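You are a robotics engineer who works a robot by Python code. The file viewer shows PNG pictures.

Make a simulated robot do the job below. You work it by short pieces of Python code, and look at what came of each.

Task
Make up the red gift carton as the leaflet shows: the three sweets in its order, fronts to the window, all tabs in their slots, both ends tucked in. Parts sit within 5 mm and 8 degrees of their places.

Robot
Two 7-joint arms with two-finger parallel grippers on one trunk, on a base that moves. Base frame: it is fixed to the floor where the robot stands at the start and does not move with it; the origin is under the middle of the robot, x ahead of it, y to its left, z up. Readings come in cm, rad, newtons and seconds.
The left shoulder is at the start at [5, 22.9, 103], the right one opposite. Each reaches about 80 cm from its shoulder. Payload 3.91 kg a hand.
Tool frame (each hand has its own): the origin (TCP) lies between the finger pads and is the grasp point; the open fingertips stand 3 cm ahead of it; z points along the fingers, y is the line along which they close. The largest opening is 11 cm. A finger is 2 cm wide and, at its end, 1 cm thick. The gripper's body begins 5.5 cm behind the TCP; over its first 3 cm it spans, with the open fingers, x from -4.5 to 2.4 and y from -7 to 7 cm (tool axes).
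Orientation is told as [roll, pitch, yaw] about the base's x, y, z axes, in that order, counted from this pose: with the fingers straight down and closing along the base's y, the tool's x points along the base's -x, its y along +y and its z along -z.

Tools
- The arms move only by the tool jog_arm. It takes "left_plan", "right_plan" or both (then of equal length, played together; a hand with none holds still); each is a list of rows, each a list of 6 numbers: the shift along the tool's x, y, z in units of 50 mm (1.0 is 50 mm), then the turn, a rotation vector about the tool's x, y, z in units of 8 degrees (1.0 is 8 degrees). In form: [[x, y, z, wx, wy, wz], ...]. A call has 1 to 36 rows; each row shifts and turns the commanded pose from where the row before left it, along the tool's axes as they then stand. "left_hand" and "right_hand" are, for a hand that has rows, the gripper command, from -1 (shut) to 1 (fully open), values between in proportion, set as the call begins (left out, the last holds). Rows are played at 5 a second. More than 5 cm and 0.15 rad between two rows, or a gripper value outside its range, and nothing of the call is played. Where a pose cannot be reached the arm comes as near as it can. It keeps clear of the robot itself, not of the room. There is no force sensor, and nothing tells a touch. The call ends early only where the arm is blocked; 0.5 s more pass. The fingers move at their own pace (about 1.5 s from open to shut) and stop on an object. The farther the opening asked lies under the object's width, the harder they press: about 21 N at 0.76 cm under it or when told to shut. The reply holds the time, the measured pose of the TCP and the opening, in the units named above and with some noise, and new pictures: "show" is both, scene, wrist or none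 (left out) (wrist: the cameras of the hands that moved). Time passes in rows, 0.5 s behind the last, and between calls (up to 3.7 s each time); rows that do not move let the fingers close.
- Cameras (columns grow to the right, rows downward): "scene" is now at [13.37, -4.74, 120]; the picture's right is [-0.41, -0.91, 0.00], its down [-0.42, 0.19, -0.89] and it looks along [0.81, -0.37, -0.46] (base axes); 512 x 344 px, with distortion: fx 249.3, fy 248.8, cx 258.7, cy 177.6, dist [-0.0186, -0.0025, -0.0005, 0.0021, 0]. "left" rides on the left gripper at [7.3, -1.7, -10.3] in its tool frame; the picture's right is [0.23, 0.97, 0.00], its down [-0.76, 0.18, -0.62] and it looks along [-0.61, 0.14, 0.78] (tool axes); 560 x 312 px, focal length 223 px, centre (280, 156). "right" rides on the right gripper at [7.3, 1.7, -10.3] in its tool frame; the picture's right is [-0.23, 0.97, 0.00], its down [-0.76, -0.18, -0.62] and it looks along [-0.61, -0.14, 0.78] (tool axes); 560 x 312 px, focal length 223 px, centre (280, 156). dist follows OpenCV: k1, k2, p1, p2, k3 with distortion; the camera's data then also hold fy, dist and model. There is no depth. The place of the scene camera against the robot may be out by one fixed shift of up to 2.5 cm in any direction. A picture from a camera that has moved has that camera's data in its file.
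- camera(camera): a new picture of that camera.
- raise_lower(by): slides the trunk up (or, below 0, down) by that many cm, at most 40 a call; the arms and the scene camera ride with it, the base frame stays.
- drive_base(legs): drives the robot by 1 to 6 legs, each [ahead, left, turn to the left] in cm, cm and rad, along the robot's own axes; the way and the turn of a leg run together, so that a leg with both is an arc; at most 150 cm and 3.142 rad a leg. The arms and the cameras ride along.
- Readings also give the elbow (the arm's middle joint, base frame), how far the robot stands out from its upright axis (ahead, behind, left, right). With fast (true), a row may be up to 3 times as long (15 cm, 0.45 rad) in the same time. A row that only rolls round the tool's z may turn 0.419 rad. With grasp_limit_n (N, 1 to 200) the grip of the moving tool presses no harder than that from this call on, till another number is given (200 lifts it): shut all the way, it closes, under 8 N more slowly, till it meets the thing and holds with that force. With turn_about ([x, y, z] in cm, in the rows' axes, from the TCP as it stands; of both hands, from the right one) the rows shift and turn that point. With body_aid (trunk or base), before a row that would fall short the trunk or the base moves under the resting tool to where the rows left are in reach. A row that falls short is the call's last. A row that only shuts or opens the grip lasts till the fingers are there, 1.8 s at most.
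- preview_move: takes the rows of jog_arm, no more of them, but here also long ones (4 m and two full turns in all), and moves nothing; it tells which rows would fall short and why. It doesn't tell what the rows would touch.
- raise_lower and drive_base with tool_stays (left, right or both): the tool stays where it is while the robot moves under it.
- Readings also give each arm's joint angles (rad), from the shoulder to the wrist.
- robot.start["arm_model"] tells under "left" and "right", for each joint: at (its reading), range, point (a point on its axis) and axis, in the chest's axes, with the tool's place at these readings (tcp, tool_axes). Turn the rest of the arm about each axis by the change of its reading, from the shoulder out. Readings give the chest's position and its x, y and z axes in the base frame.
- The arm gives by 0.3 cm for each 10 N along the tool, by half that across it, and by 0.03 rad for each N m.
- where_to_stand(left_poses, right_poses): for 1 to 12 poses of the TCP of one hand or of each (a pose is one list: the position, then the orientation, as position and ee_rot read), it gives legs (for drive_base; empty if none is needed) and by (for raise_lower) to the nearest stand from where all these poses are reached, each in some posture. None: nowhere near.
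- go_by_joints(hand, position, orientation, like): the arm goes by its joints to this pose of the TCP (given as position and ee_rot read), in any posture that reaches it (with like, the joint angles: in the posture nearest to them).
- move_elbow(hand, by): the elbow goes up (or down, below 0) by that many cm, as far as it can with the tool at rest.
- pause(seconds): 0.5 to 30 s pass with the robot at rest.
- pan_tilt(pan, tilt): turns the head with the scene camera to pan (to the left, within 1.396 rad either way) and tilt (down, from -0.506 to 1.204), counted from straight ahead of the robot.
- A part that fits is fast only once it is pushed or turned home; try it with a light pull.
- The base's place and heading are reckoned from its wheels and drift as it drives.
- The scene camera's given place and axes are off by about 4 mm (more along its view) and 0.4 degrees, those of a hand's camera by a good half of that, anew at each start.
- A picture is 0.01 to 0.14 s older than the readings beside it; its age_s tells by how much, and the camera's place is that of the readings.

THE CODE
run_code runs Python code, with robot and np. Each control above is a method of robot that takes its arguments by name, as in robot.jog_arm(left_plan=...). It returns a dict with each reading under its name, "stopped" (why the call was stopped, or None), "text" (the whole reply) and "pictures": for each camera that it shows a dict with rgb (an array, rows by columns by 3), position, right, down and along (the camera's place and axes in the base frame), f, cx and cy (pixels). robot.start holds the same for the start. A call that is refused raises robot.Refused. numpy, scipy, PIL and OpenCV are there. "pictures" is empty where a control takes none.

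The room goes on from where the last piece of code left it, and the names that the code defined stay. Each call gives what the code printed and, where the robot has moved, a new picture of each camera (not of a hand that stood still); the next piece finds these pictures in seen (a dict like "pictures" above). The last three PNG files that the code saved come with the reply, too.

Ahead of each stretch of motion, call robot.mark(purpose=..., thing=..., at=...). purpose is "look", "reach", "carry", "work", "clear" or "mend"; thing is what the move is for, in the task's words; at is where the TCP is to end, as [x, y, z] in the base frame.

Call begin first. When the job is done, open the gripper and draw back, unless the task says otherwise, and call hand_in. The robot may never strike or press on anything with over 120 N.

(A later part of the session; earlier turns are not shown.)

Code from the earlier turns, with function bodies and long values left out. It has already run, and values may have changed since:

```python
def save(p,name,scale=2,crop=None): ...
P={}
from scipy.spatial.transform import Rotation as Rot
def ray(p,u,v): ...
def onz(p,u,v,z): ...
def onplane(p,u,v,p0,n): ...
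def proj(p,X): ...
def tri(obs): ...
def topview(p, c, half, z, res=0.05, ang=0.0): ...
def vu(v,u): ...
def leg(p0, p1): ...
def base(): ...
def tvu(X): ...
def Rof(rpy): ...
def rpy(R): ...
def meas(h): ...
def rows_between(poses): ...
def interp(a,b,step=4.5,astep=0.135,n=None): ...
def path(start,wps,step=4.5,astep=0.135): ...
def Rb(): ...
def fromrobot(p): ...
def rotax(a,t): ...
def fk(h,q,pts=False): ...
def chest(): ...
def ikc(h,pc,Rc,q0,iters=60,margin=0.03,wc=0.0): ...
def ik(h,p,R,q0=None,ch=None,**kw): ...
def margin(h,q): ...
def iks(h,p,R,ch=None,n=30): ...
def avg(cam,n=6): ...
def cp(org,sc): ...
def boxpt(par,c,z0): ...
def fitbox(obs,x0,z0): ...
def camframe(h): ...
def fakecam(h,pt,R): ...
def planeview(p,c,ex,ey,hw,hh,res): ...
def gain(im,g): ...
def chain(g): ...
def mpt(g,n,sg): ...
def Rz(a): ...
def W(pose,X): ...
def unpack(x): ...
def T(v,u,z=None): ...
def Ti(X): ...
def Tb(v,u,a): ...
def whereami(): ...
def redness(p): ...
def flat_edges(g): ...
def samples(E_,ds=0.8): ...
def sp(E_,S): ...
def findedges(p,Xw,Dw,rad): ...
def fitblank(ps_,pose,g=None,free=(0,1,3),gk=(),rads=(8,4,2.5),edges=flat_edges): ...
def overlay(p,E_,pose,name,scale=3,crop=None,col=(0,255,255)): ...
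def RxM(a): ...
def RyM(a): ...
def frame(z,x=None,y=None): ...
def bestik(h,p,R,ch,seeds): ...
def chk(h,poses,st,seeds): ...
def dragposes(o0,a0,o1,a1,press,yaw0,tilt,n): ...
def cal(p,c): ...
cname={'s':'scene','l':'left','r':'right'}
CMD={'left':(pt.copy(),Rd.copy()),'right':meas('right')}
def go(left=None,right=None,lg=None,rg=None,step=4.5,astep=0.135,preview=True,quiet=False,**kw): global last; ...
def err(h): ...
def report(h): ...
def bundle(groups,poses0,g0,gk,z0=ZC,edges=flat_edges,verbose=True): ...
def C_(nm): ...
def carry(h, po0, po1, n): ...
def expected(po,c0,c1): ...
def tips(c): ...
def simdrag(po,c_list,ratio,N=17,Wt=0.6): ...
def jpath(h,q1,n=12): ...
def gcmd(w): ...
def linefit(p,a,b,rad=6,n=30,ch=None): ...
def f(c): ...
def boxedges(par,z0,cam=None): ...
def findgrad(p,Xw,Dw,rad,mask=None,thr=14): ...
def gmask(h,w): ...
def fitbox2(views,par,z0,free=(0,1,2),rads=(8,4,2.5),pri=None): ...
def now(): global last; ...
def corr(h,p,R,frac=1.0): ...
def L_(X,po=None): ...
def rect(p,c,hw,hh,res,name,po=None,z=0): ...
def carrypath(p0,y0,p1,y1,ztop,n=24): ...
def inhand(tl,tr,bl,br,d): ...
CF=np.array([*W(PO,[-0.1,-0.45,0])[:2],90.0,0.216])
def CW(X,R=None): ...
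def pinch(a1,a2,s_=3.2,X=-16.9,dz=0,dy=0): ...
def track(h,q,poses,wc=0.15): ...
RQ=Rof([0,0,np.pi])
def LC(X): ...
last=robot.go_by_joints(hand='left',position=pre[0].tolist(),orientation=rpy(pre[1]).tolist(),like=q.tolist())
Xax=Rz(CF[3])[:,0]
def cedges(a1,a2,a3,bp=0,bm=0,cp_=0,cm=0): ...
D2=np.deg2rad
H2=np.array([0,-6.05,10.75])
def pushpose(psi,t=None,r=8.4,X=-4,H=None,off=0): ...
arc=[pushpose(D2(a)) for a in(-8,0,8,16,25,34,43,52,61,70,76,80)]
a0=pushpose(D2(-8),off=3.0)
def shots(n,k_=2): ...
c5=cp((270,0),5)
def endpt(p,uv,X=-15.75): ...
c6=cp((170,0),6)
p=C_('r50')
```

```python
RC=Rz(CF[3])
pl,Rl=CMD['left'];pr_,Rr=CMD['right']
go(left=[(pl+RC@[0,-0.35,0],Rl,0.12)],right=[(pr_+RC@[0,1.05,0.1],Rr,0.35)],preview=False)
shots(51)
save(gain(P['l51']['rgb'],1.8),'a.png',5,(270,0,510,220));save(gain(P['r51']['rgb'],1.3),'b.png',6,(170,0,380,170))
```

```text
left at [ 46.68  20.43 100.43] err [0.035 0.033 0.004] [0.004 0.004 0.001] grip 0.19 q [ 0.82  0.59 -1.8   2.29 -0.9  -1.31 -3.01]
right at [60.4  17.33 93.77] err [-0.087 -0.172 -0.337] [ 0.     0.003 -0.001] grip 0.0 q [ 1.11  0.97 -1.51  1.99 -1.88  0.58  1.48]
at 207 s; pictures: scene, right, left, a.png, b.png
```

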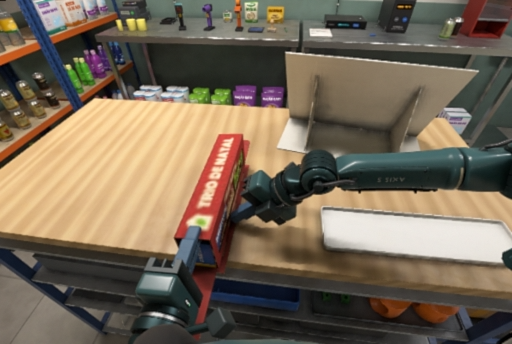

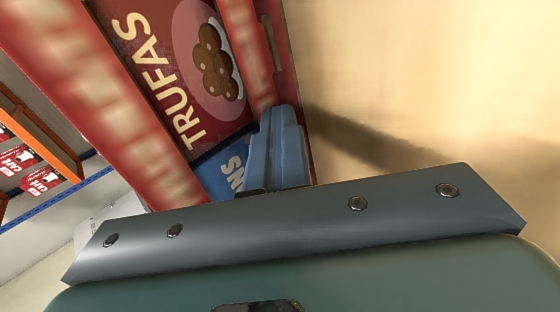

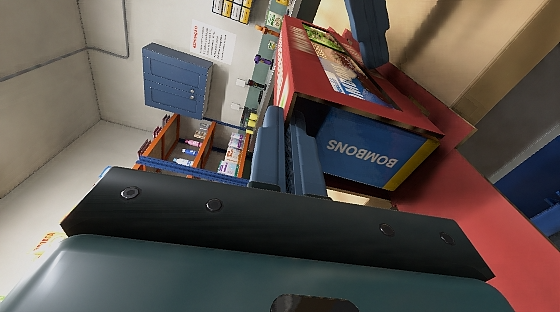

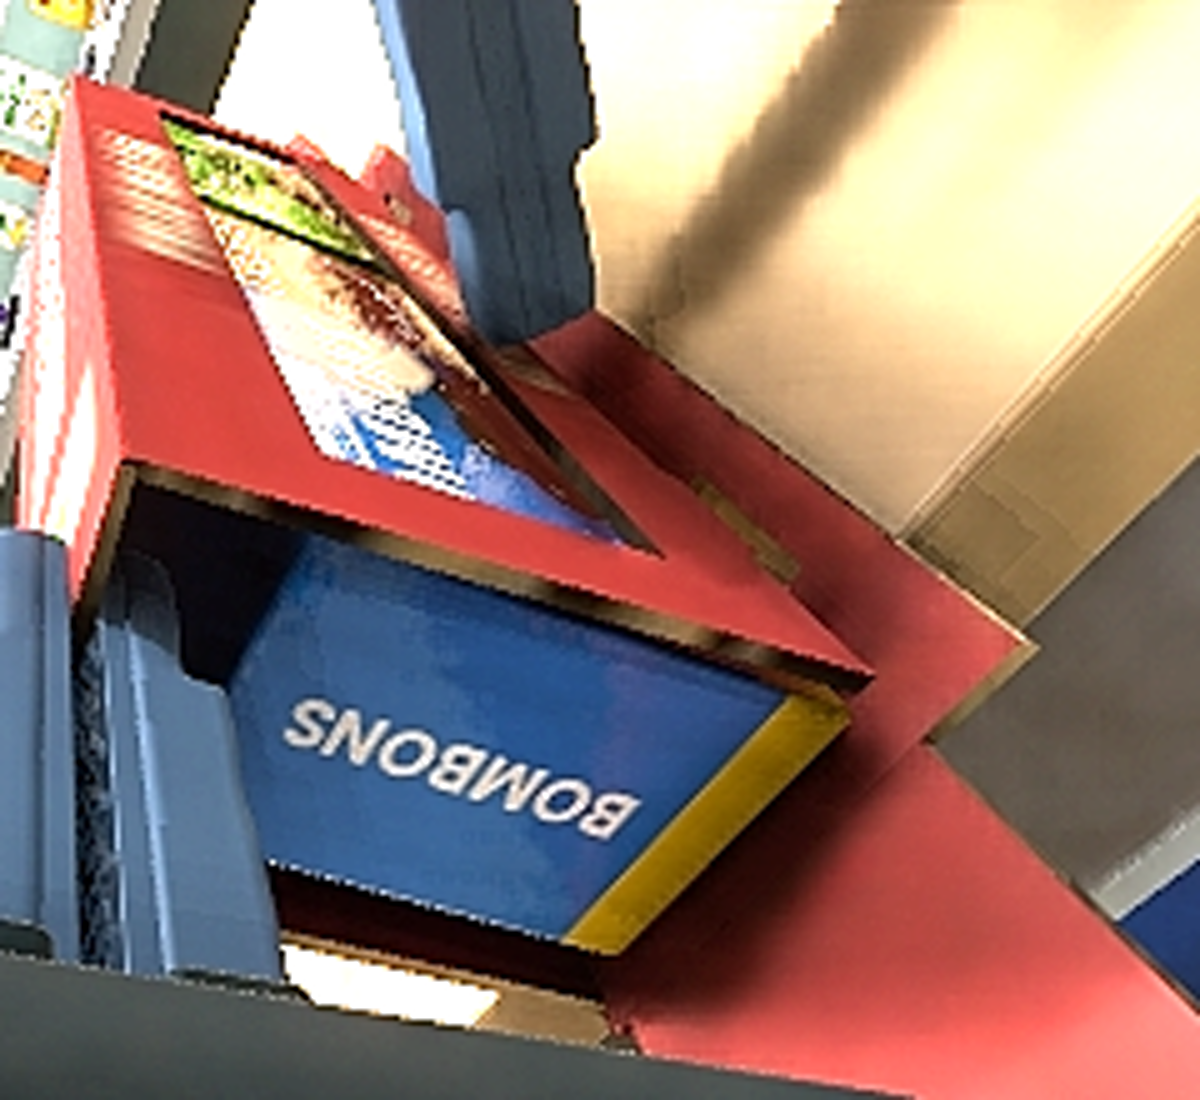

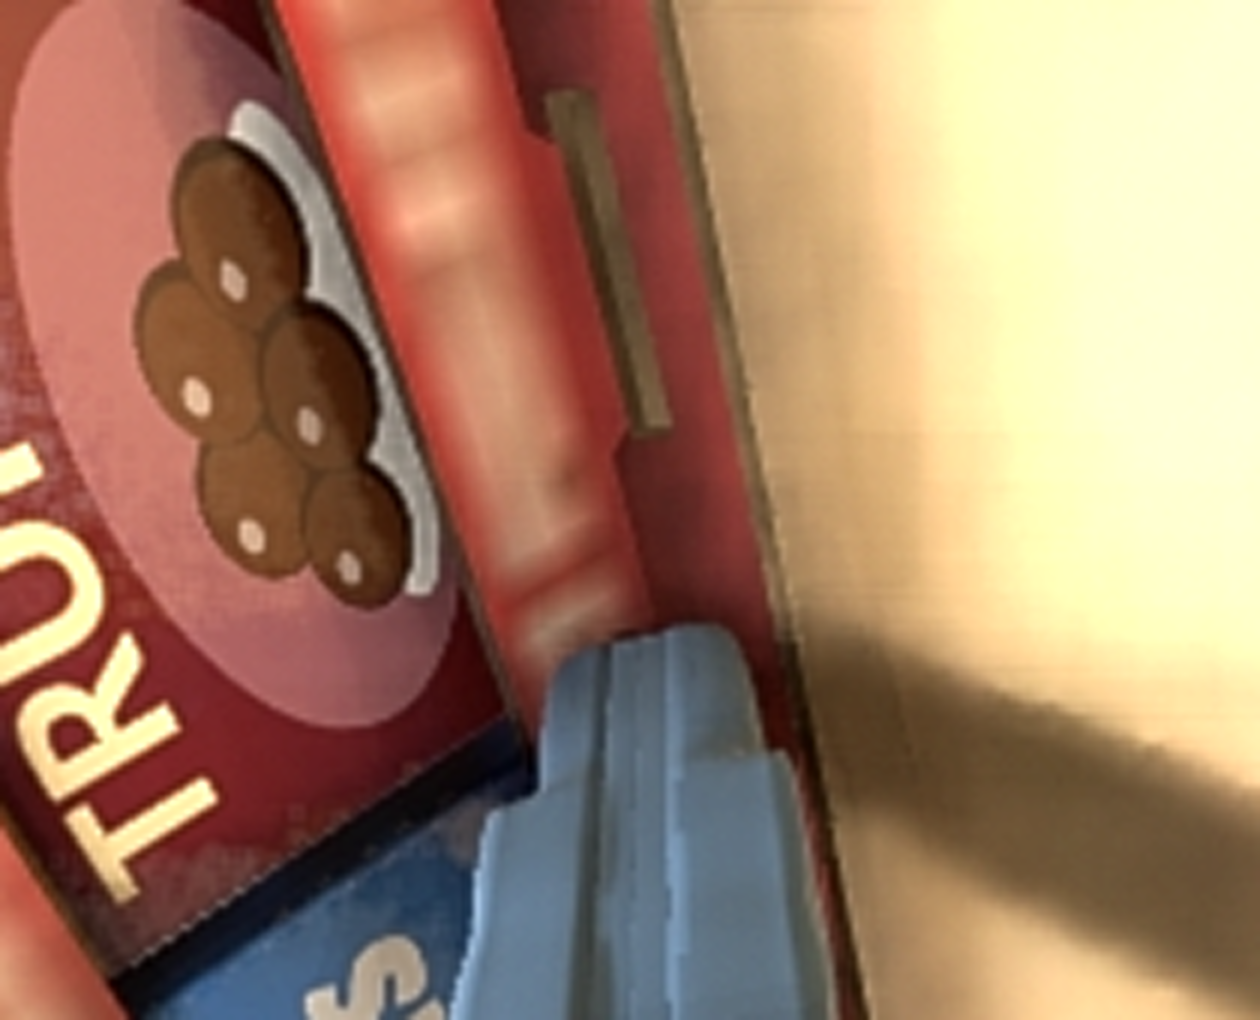

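```python
p=C_('l51')
for n,uv in dict(h2=(120,459),fo=(876,676),fi=(866,693)).items():print(n,endpt(p,c5(*uv)))
for n,uv in dict(bf=(1027,641),rf=(926,738)).items():print(n,endpt(p,c5(*uv),-16.25),LC(onz(p,*c5(*uv),90.2)))
for n,uv in dict(slotA=(703,476),slotB=(801,566),blue=(851,714)).items():print(n,LC(onz(p,*c5(*uv),90.2)))
p=C_('r51')
for n,uv in dict(lip=(650,0),lip2=(783,640),so1=(591,88),so2=(672,429),si1=(545,92)).items():print(n,LC(onz(p,*c6(*uv),90.2)))
for z in(90.5,90.7):print([LC(onz(p,*c6(*uv),z)) for uv in((558,143),(629,427))])
```

```text
h2 [-15.75   -6.3    10.628]
fo [-15.75   -6.614   1.046]
fi [-15.75   -6.377   0.975]
bf [-16.25   -7.697   0.313] [-16.152  -7.671   0.2  ]
rf [-16.25   -6.264   0.33 ] [-16.138  -6.22    0.2  ]
slotA [-9.508 -6.702  0.2  ]
slotB [-12.607  -6.691   0.2  ]
blue [-15.072  -5.798   0.2  ]
lip [ 2.416 -7.55   0.2  ]
lip2 [-3.697 -7.633  0.2  ]
so1 [ 1.845 -6.516  0.2  ]
so2 [-1.368 -6.557  0.2  ]
si1 [ 1.87  -5.825  0.2  ]
[array([ 1.486, -6.213,  0.5  ]), array([-1.252, -6.22 ,  0.5  ])]
[array([ 1.524, -6.469,  0.7  ]), array([-1.154, -6.475,  0.7  ])]
at 207 s; pictures: none, as the robot has not moved
```

```python
def rotabout(c,pivot,ang,ax='x'):
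    Rr_=RC@Rot.from_euler(ax,ang).as_matrix()@RC.T;pv=CW(pivot);return pv+Rr_@(c[0]-pv),Rr_@c[1]
H1=[0,-0.1,10.0];cl=CMD['left'];pr_,Rr=CMD['right']
robot.mark(purpose='work',thing='tabs into their slots',at=rotabout(cl,H1,D2(5.6))[0].tolist())
go(left=[cl]+[rotabout(cl,H1,D2(a)) for a in(1.5,3,4.4,5.6)],right=[(pr_+RC@[0,0.16,0],Rr)]+[(pr_+RC@[0,0.16,-z],Rr) for z in(0.1,0.25,0.38,0.5)])
shots(52)
save(gain(P['l52']['rgb'],1.8),'a.png',5,(270,0,510,220));save(gain(P['r52']['rgb'],1.3),'b.png',6,(170,0,380,170))
```

```text
left at [ 46.69  20.43 100.23] err [0.04  0.058 0.125] [-0.007 -0.002  0.   ] grip 0.21 q [ 0.98  0.56 -1.95  2.29 -0.86 -1.42 -3.01]
right at [60.35 17.61 93.28] err [-0.103 -0.048 -0.327] [ 0.     0.003 -0.002] grip 0.0 q [ 1.1   0.96 -1.51  1.98 -1.88  0.57  1.48]
at 209 s; pictures: scene, right, left, a.png, b.png
```

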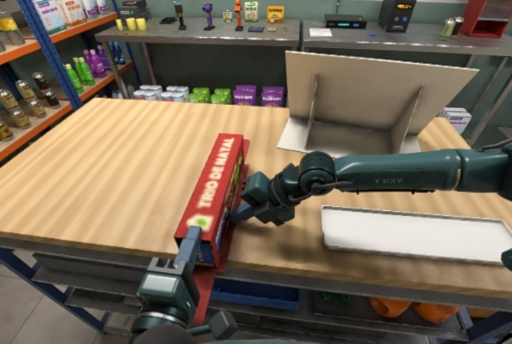

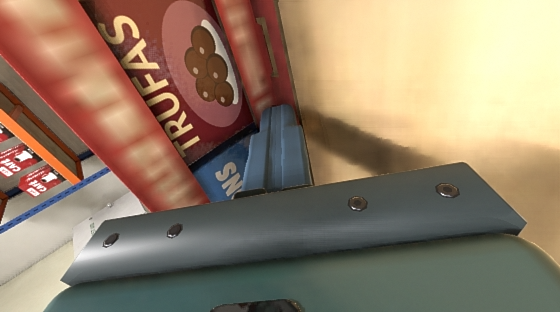

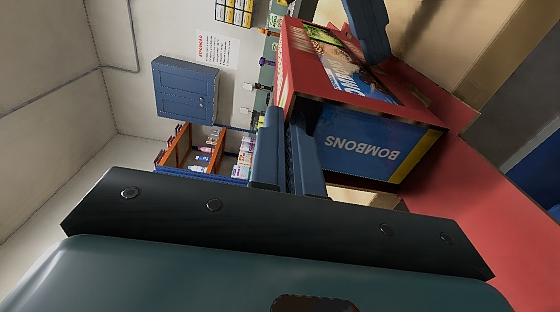

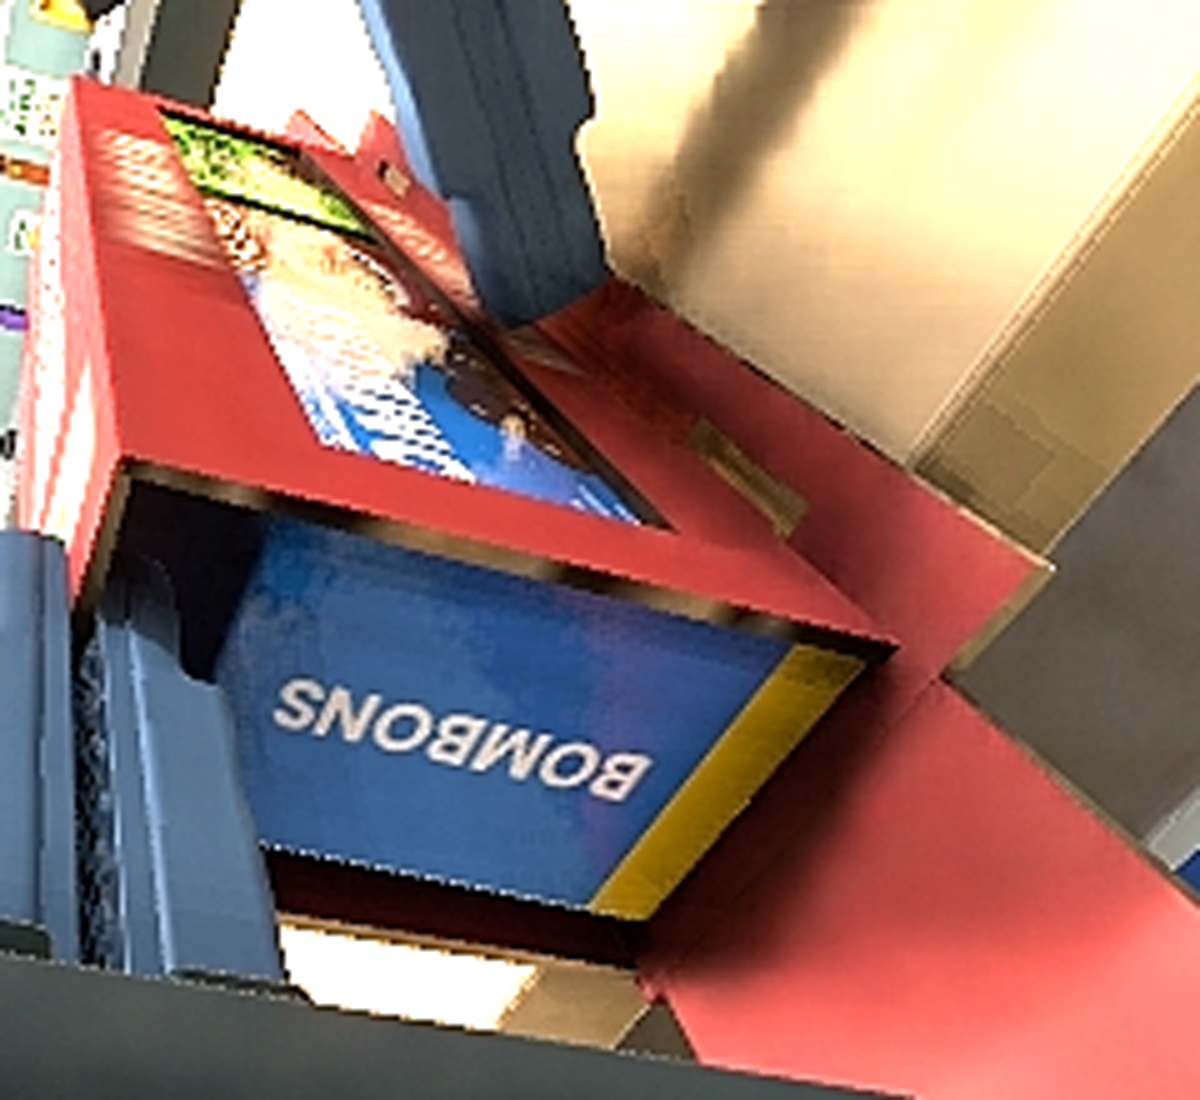

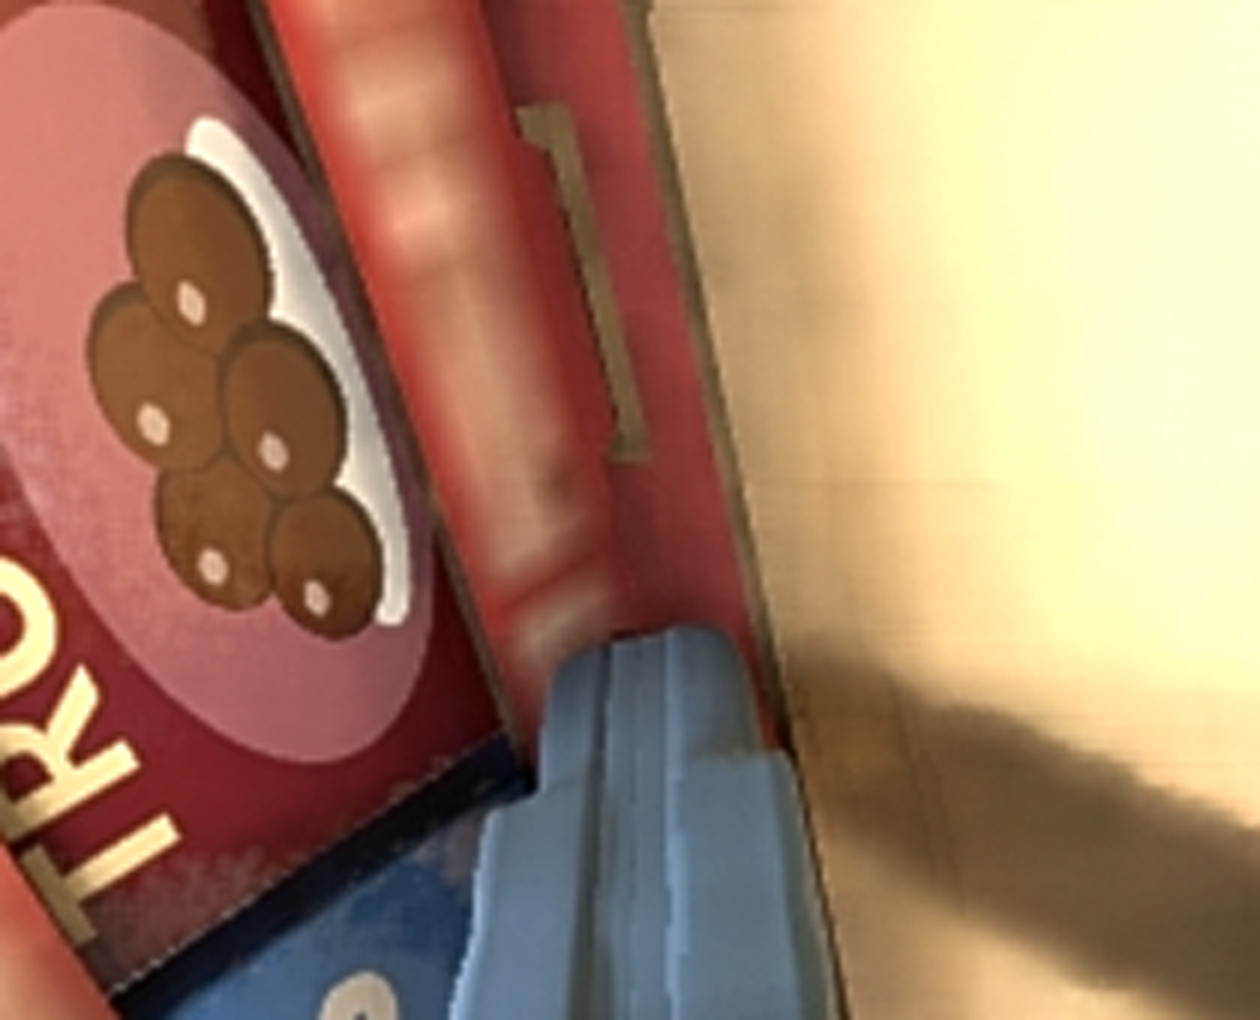

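```python
p=C_('l52')
for n,uv in dict(h2=(120,457),fo=(900,646),fi=(888,661)).items():print(n,endpt(p,c5(*uv)))
for n,uv in dict(bf=(1046,565),bfb=(1057,570),rf=(940,675)).items():print(n,endpt(p,c5(*uv),-16.2),LC(onz(p,*c5(*uv),90.2)))
for n,uv in dict(slotA=(707,417),slotB=(808,503)).items():print(n,LC(onz(p,*c5(*uv),90.2)))
p=C_('r52')
for n,uv in dict(lip=(622,0),lip2=(775,720),so1=(566,102),so2=(651,459),si1=(516,109)).items():print(n,LC(onz(p,*c6(*uv),90.2)))
for z in(90.0,90.2):print([LC(onz(p,*c6(*uv),z)) for uv in((549,150),(620,430))])
save(gain(P['l52']['rgb'],2.2),'a.png',10,(380,60,490,150))
```

```text
h2 [-15.75   -6.249  10.199]
fo [-15.75   -6.133   0.622]
fi [-15.75   -5.92    0.617]
bf [-16.2    -7.549   0.249] [-16.155  -7.536   0.2  ]
bfb [-16.2    -7.526   0.087] [-16.302  -7.555   0.2  ]
rf [-16.2    -6.079   0.355] [-16.056  -6.019   0.2  ]
slotA [-9.388 -6.612  0.2  ]
slotB [-12.502  -6.558   0.2  ]
lip [ 2.319 -7.678  0.2  ]
lip2 [-4.474 -7.722  0.2  ]
so1 [ 1.67  -6.661  0.2  ]
so2 [-1.588 -6.652  0.2  ]
si1 [ 1.669 -5.913  0.2  ]
[array([ 1.27 , -5.988,  0.   ]), array([-1.414, -5.999,  0.   ])]
[array([ 1.31 , -6.248,  0.2  ]), array([-1.314, -6.259,  0.2  ])]
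at 209 s; pictures: a.png
```

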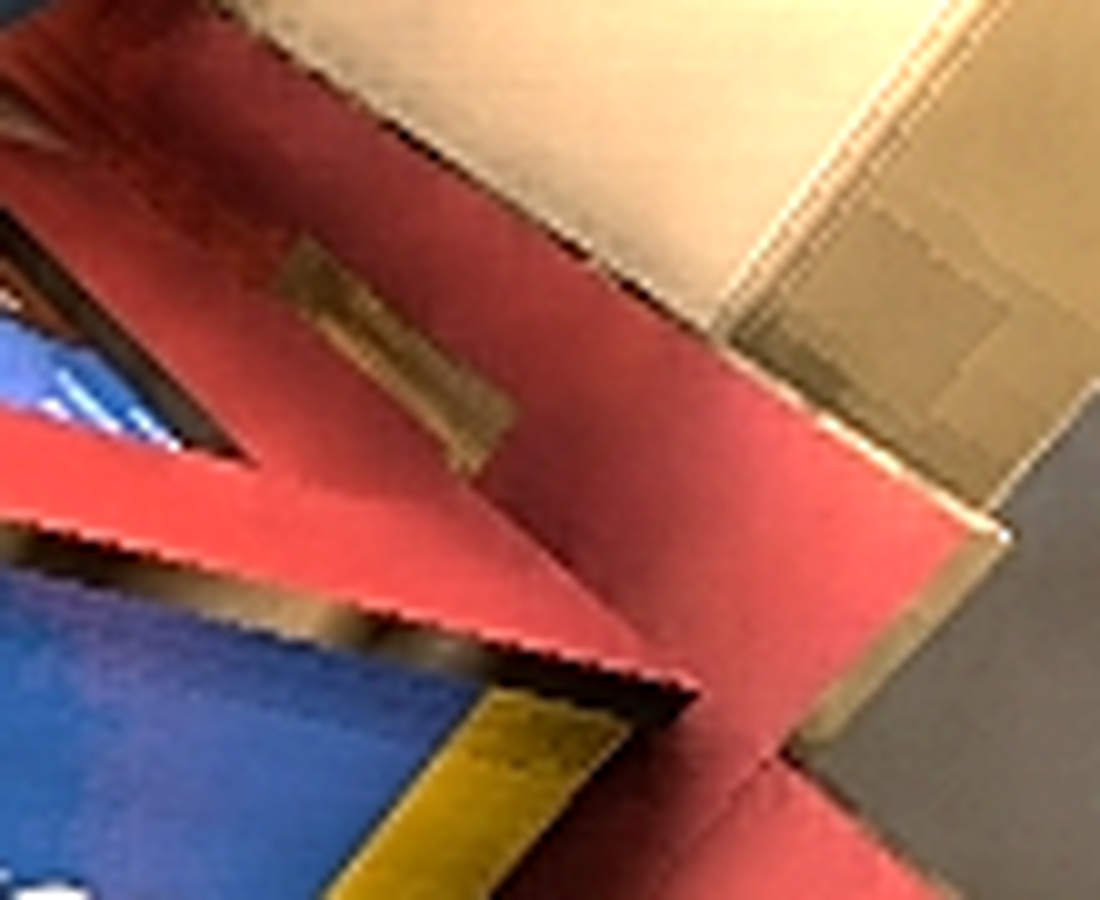

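```python
cl=CMD['left'];pr_,Rr=CMD['right']
go(left=[cl]+[rotabout(cl,H1,D2(a)) for a in(1,2,3)],right=[(pr_+RC@[0,-0.13,0],Rr)]+[(pr_+RC@[0,-0.13,-z],Rr) for z in(0.07,0.14,0.2)])
shots(53)
save(gain(P['l53']['rgb'],2.2),'a.png',10,(380,50,490,140));save(gain(P['r53']['rgb'],1.3),'b.png',6,(170,0,380,170));save(gain(P['l53']['rgb'],1.8),'c.png',5,(270,0,510,220))
```

```text
left at [ 46.62  20.41 100.19] err [-0.031  0.039  0.257] [-0.011 -0.009 -0.002] grip 0.26 q [ 1.04  0.53 -2.02  2.28 -0.85 -1.46 -3.  ]
right at [60.36 17.69 93.05] err [-0.12   0.159 -0.357] [ 0.     0.003 -0.002] grip 0.0 q [ 1.09  0.96 -1.52  1.97 -1.88  0.56  1.48]
at 210 s; pictures: scene, a.png, b.png, c.png
```

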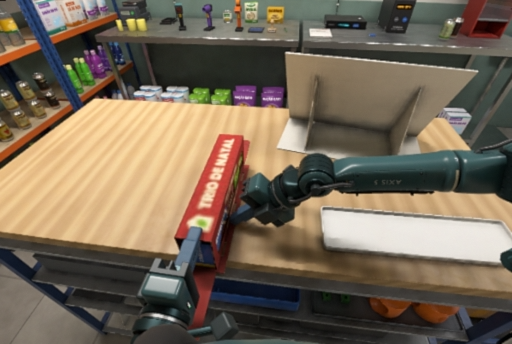

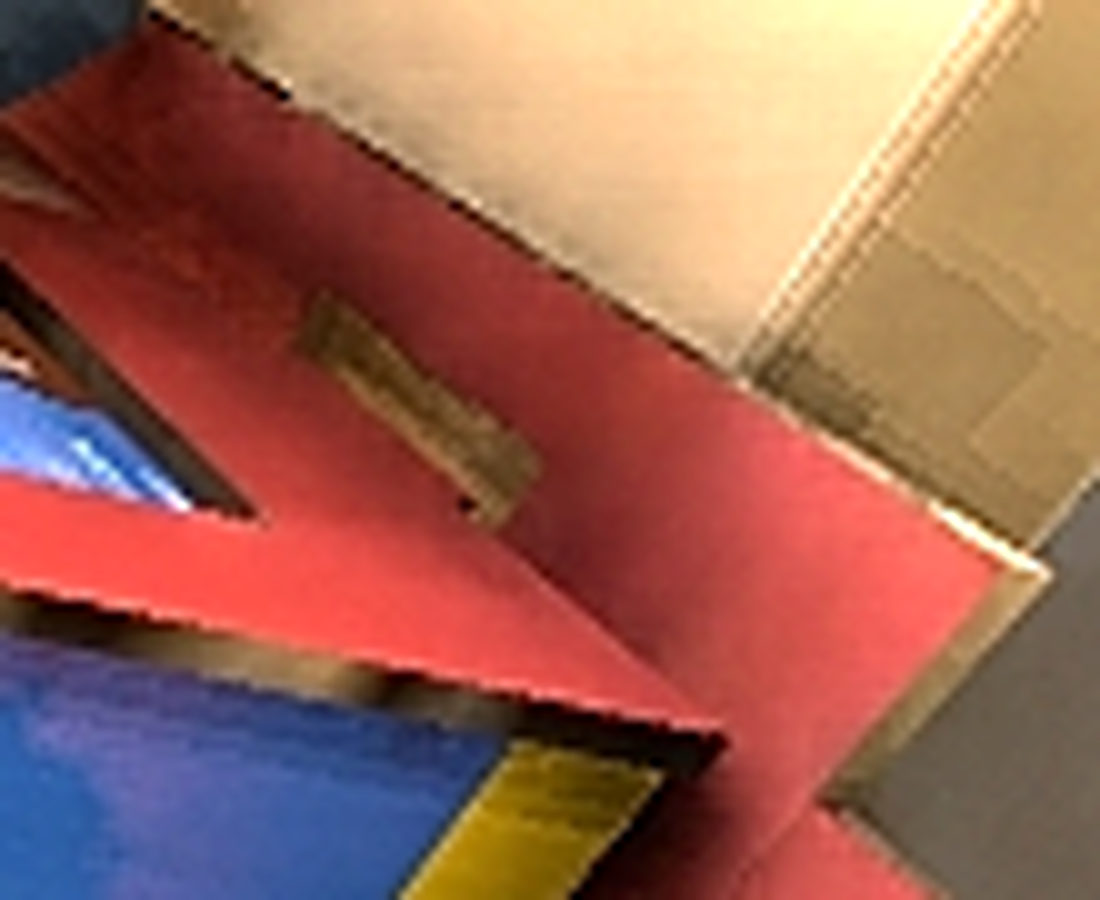

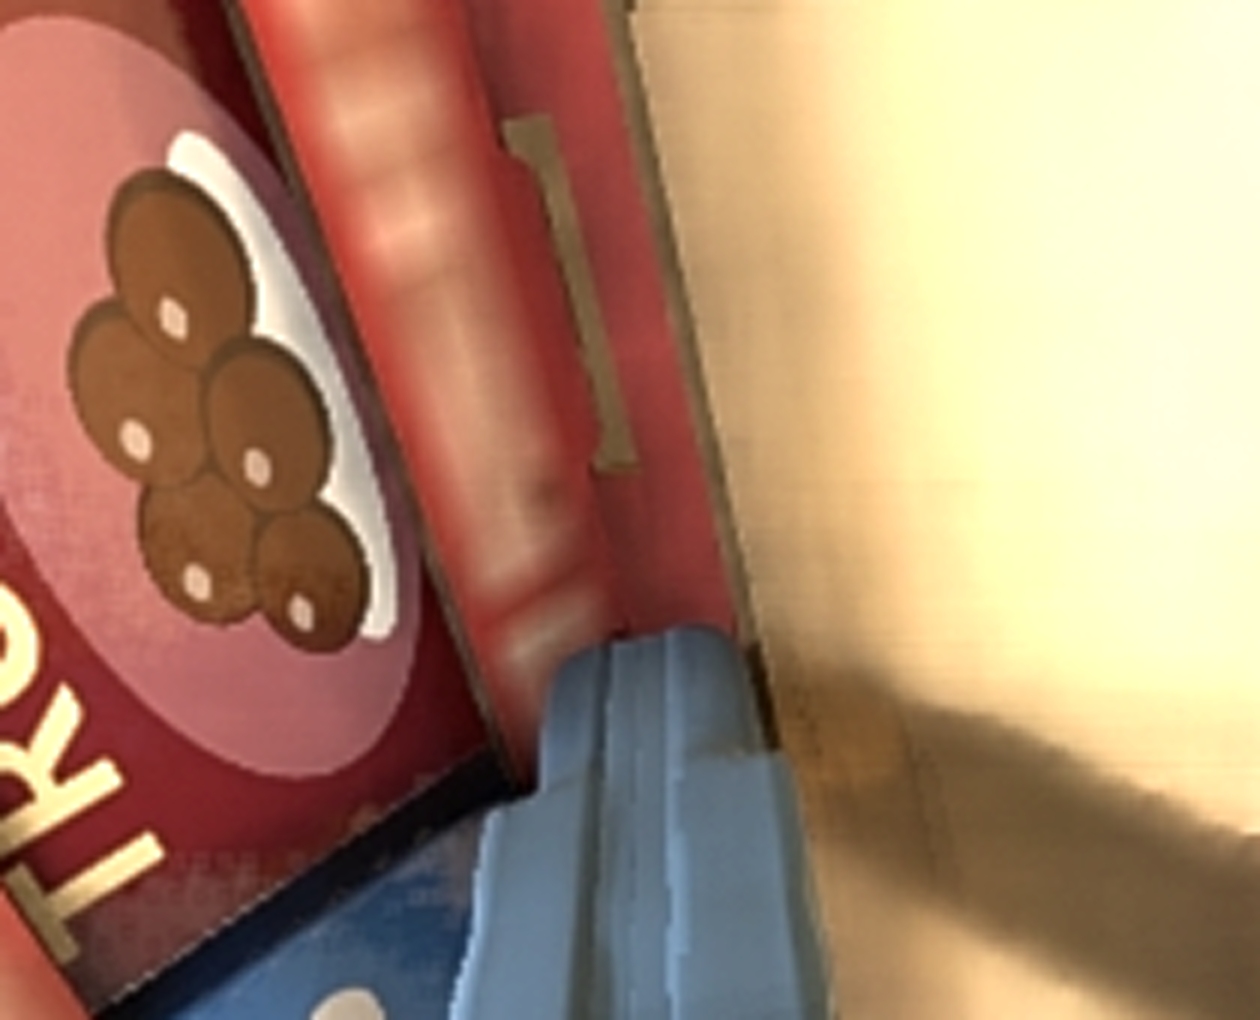

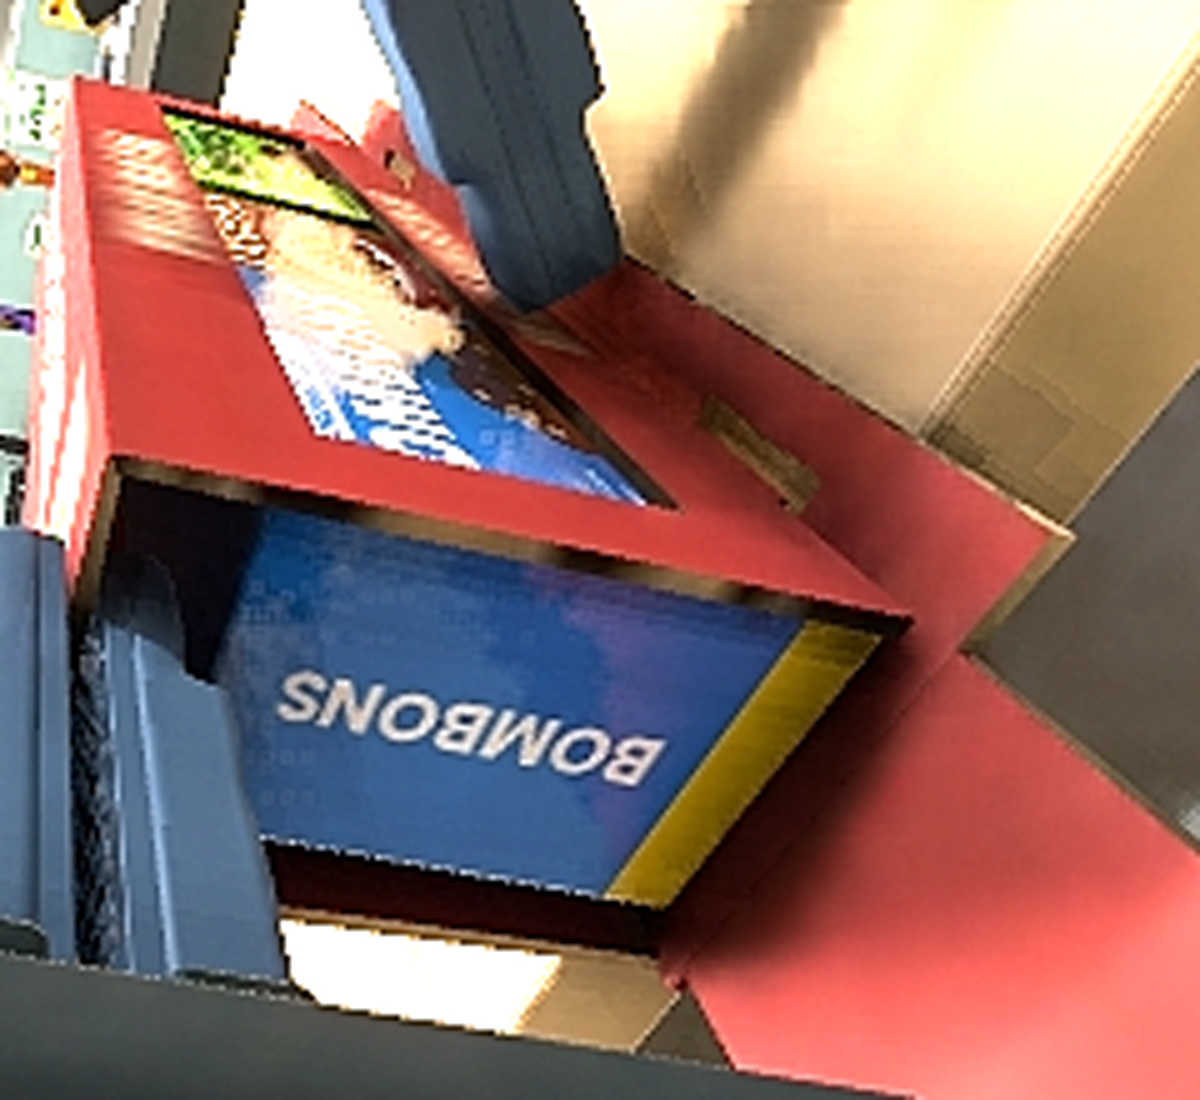

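```python
pr_,Rr=CMD['right']
robot.mark(purpose='clear',thing='window panel of the carton',at=(pr_+RC@[0,-2,1.2]).tolist())
go(right=[(pr_+RC@[0,-0.6,0.1],Rr,0.3),(pr_+RC@[0,-2,1.2],Rr,1.0)],preview=False);report('left')
shots(54)
save(gain(P['l54']['rgb'],2.2),'a.png',10,(380,50,490,140));save(gain(P['r54']['rgb'],1.3),'b.png',6,(170,0,380,170));save(gain(P['l54']['rgb'],1.8),'c.png',5,(270,0,510,220))
```

```text
right at [60.76 15.65 94.49] err [-0.149  0.072 -0.117] [ 0.     0.003 -0.002] grip 0.0 q [ 1.1   1.03 -1.5   2.03 -1.83  0.57  1.43]
left at [ 46.61  20.42 100.19] err [-0.041  0.049  0.257] [-0.011 -0.009 -0.002] grip 0.27 q [ 1.04  0.53 -2.02  2.28 -0.85 -1.46 -3.01]
at 211 s; pictures: scene, right, a.png, b.png, c.png
```

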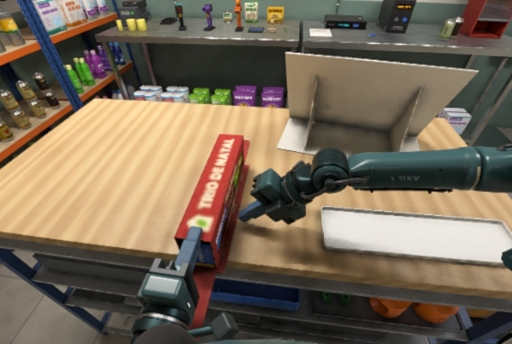

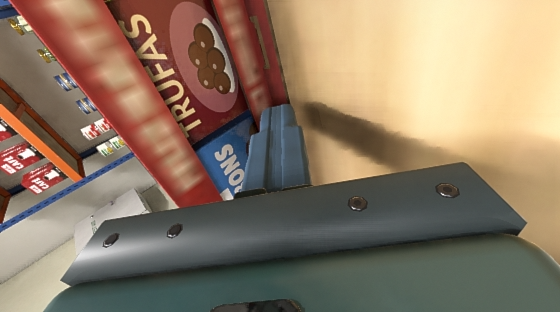

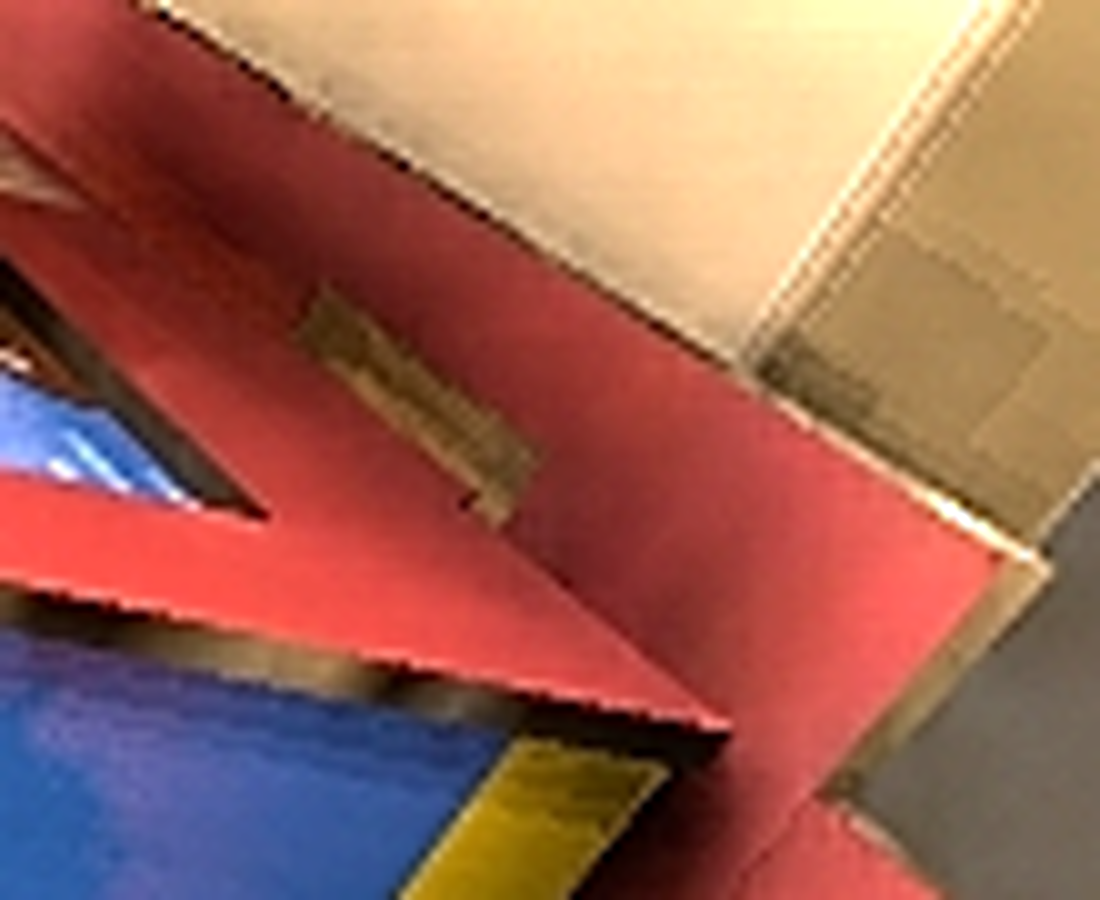

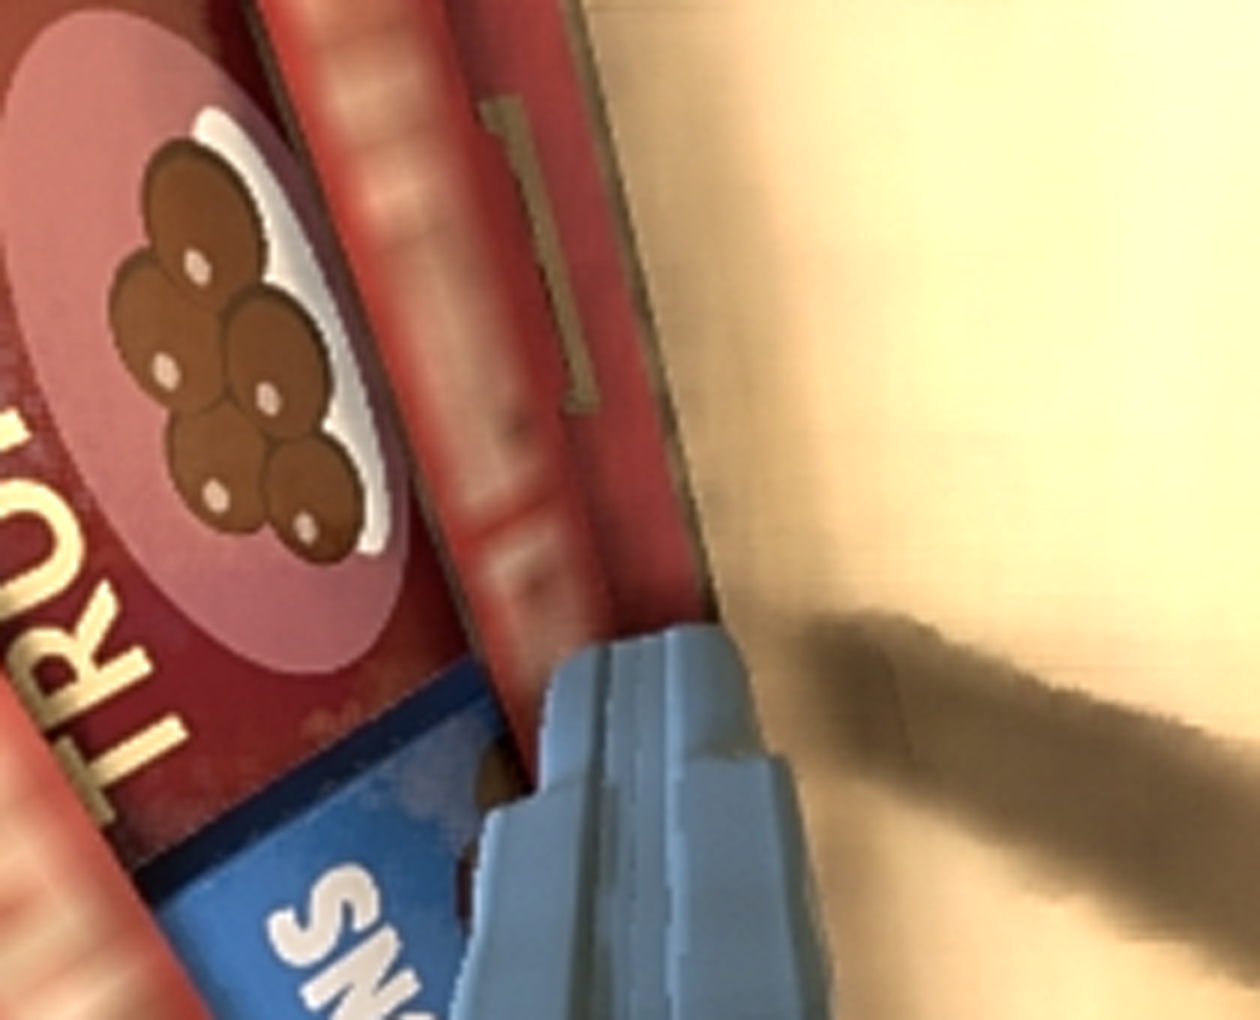

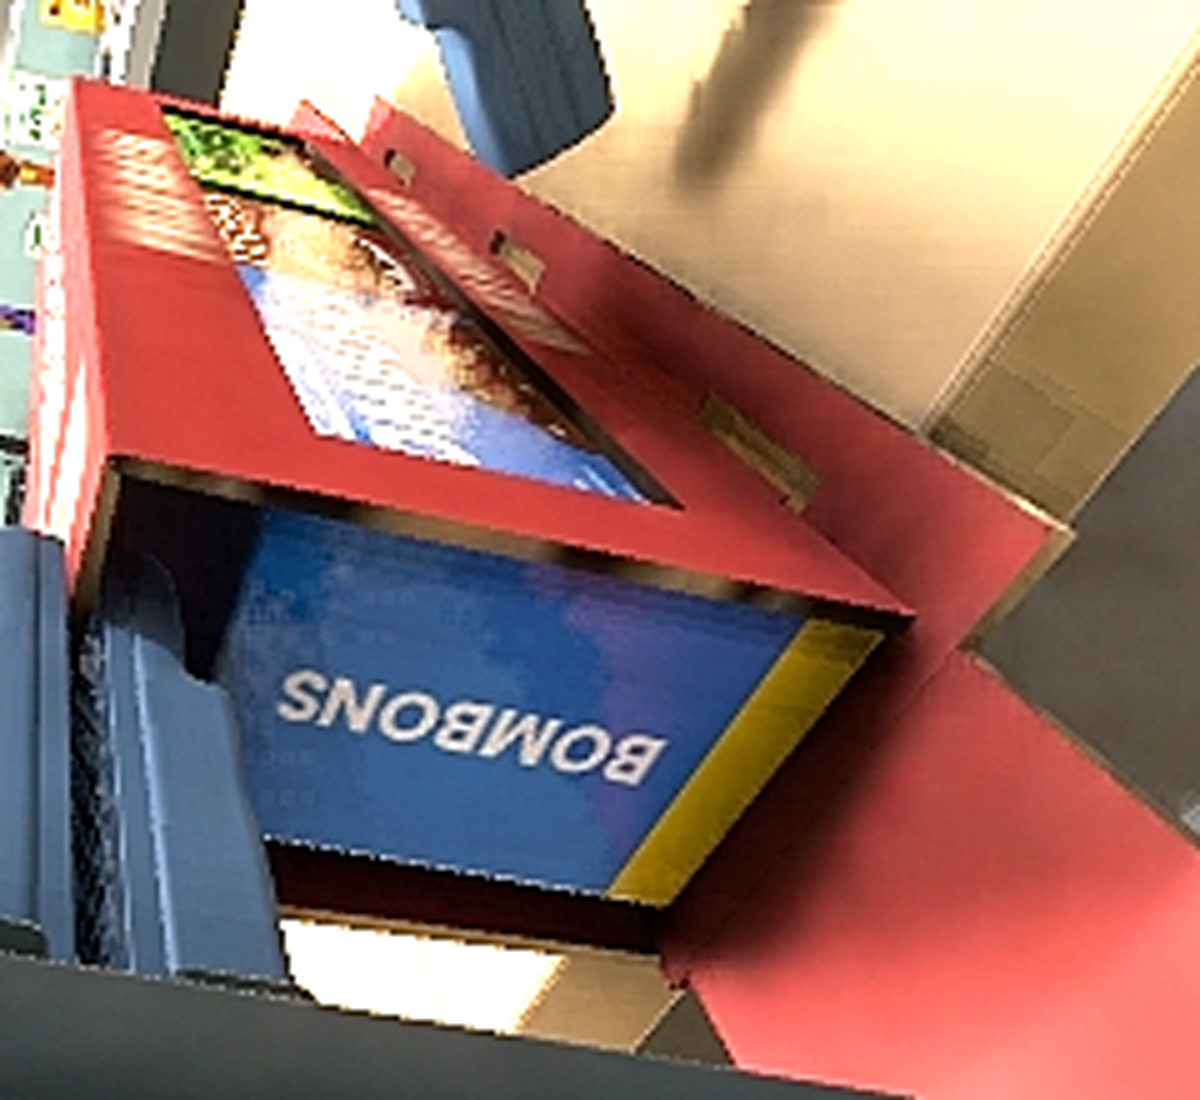

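```python
cl=CMD['left'];CL0=rotabout(cl,H1,D2(-3))
robot.mark(purpose='work',thing='tabs (light pull)',at=rotabout(cl,H1,D2(-6.5))[0].tolist())
go(left=[rotabout(cl,H1,D2(-a)) for a in(2,3.5,5,6.5)],preview=False)
shots(55)
save(gain(P['l55']['rgb'],2.2),'a.png',10,(380,50,490,140));save(gain(P['r55']['rgb'],1.3),'b.png',6,(170,0,380,170));save(gain(P['l55']['rgb'],1.8),'c.png',5,(270,0,510,220))
```

```text
left at [ 46.6   20.38 100.23] err [-0.048 -0.004 -0.076] [ 0.006  0.007 -0.002] grip 0.22 q [ 1.02  0.54 -1.99  2.29 -0.84 -1.45 -2.93]
at 213 s; pictures: scene, left, a.png, b.png, c.png
```

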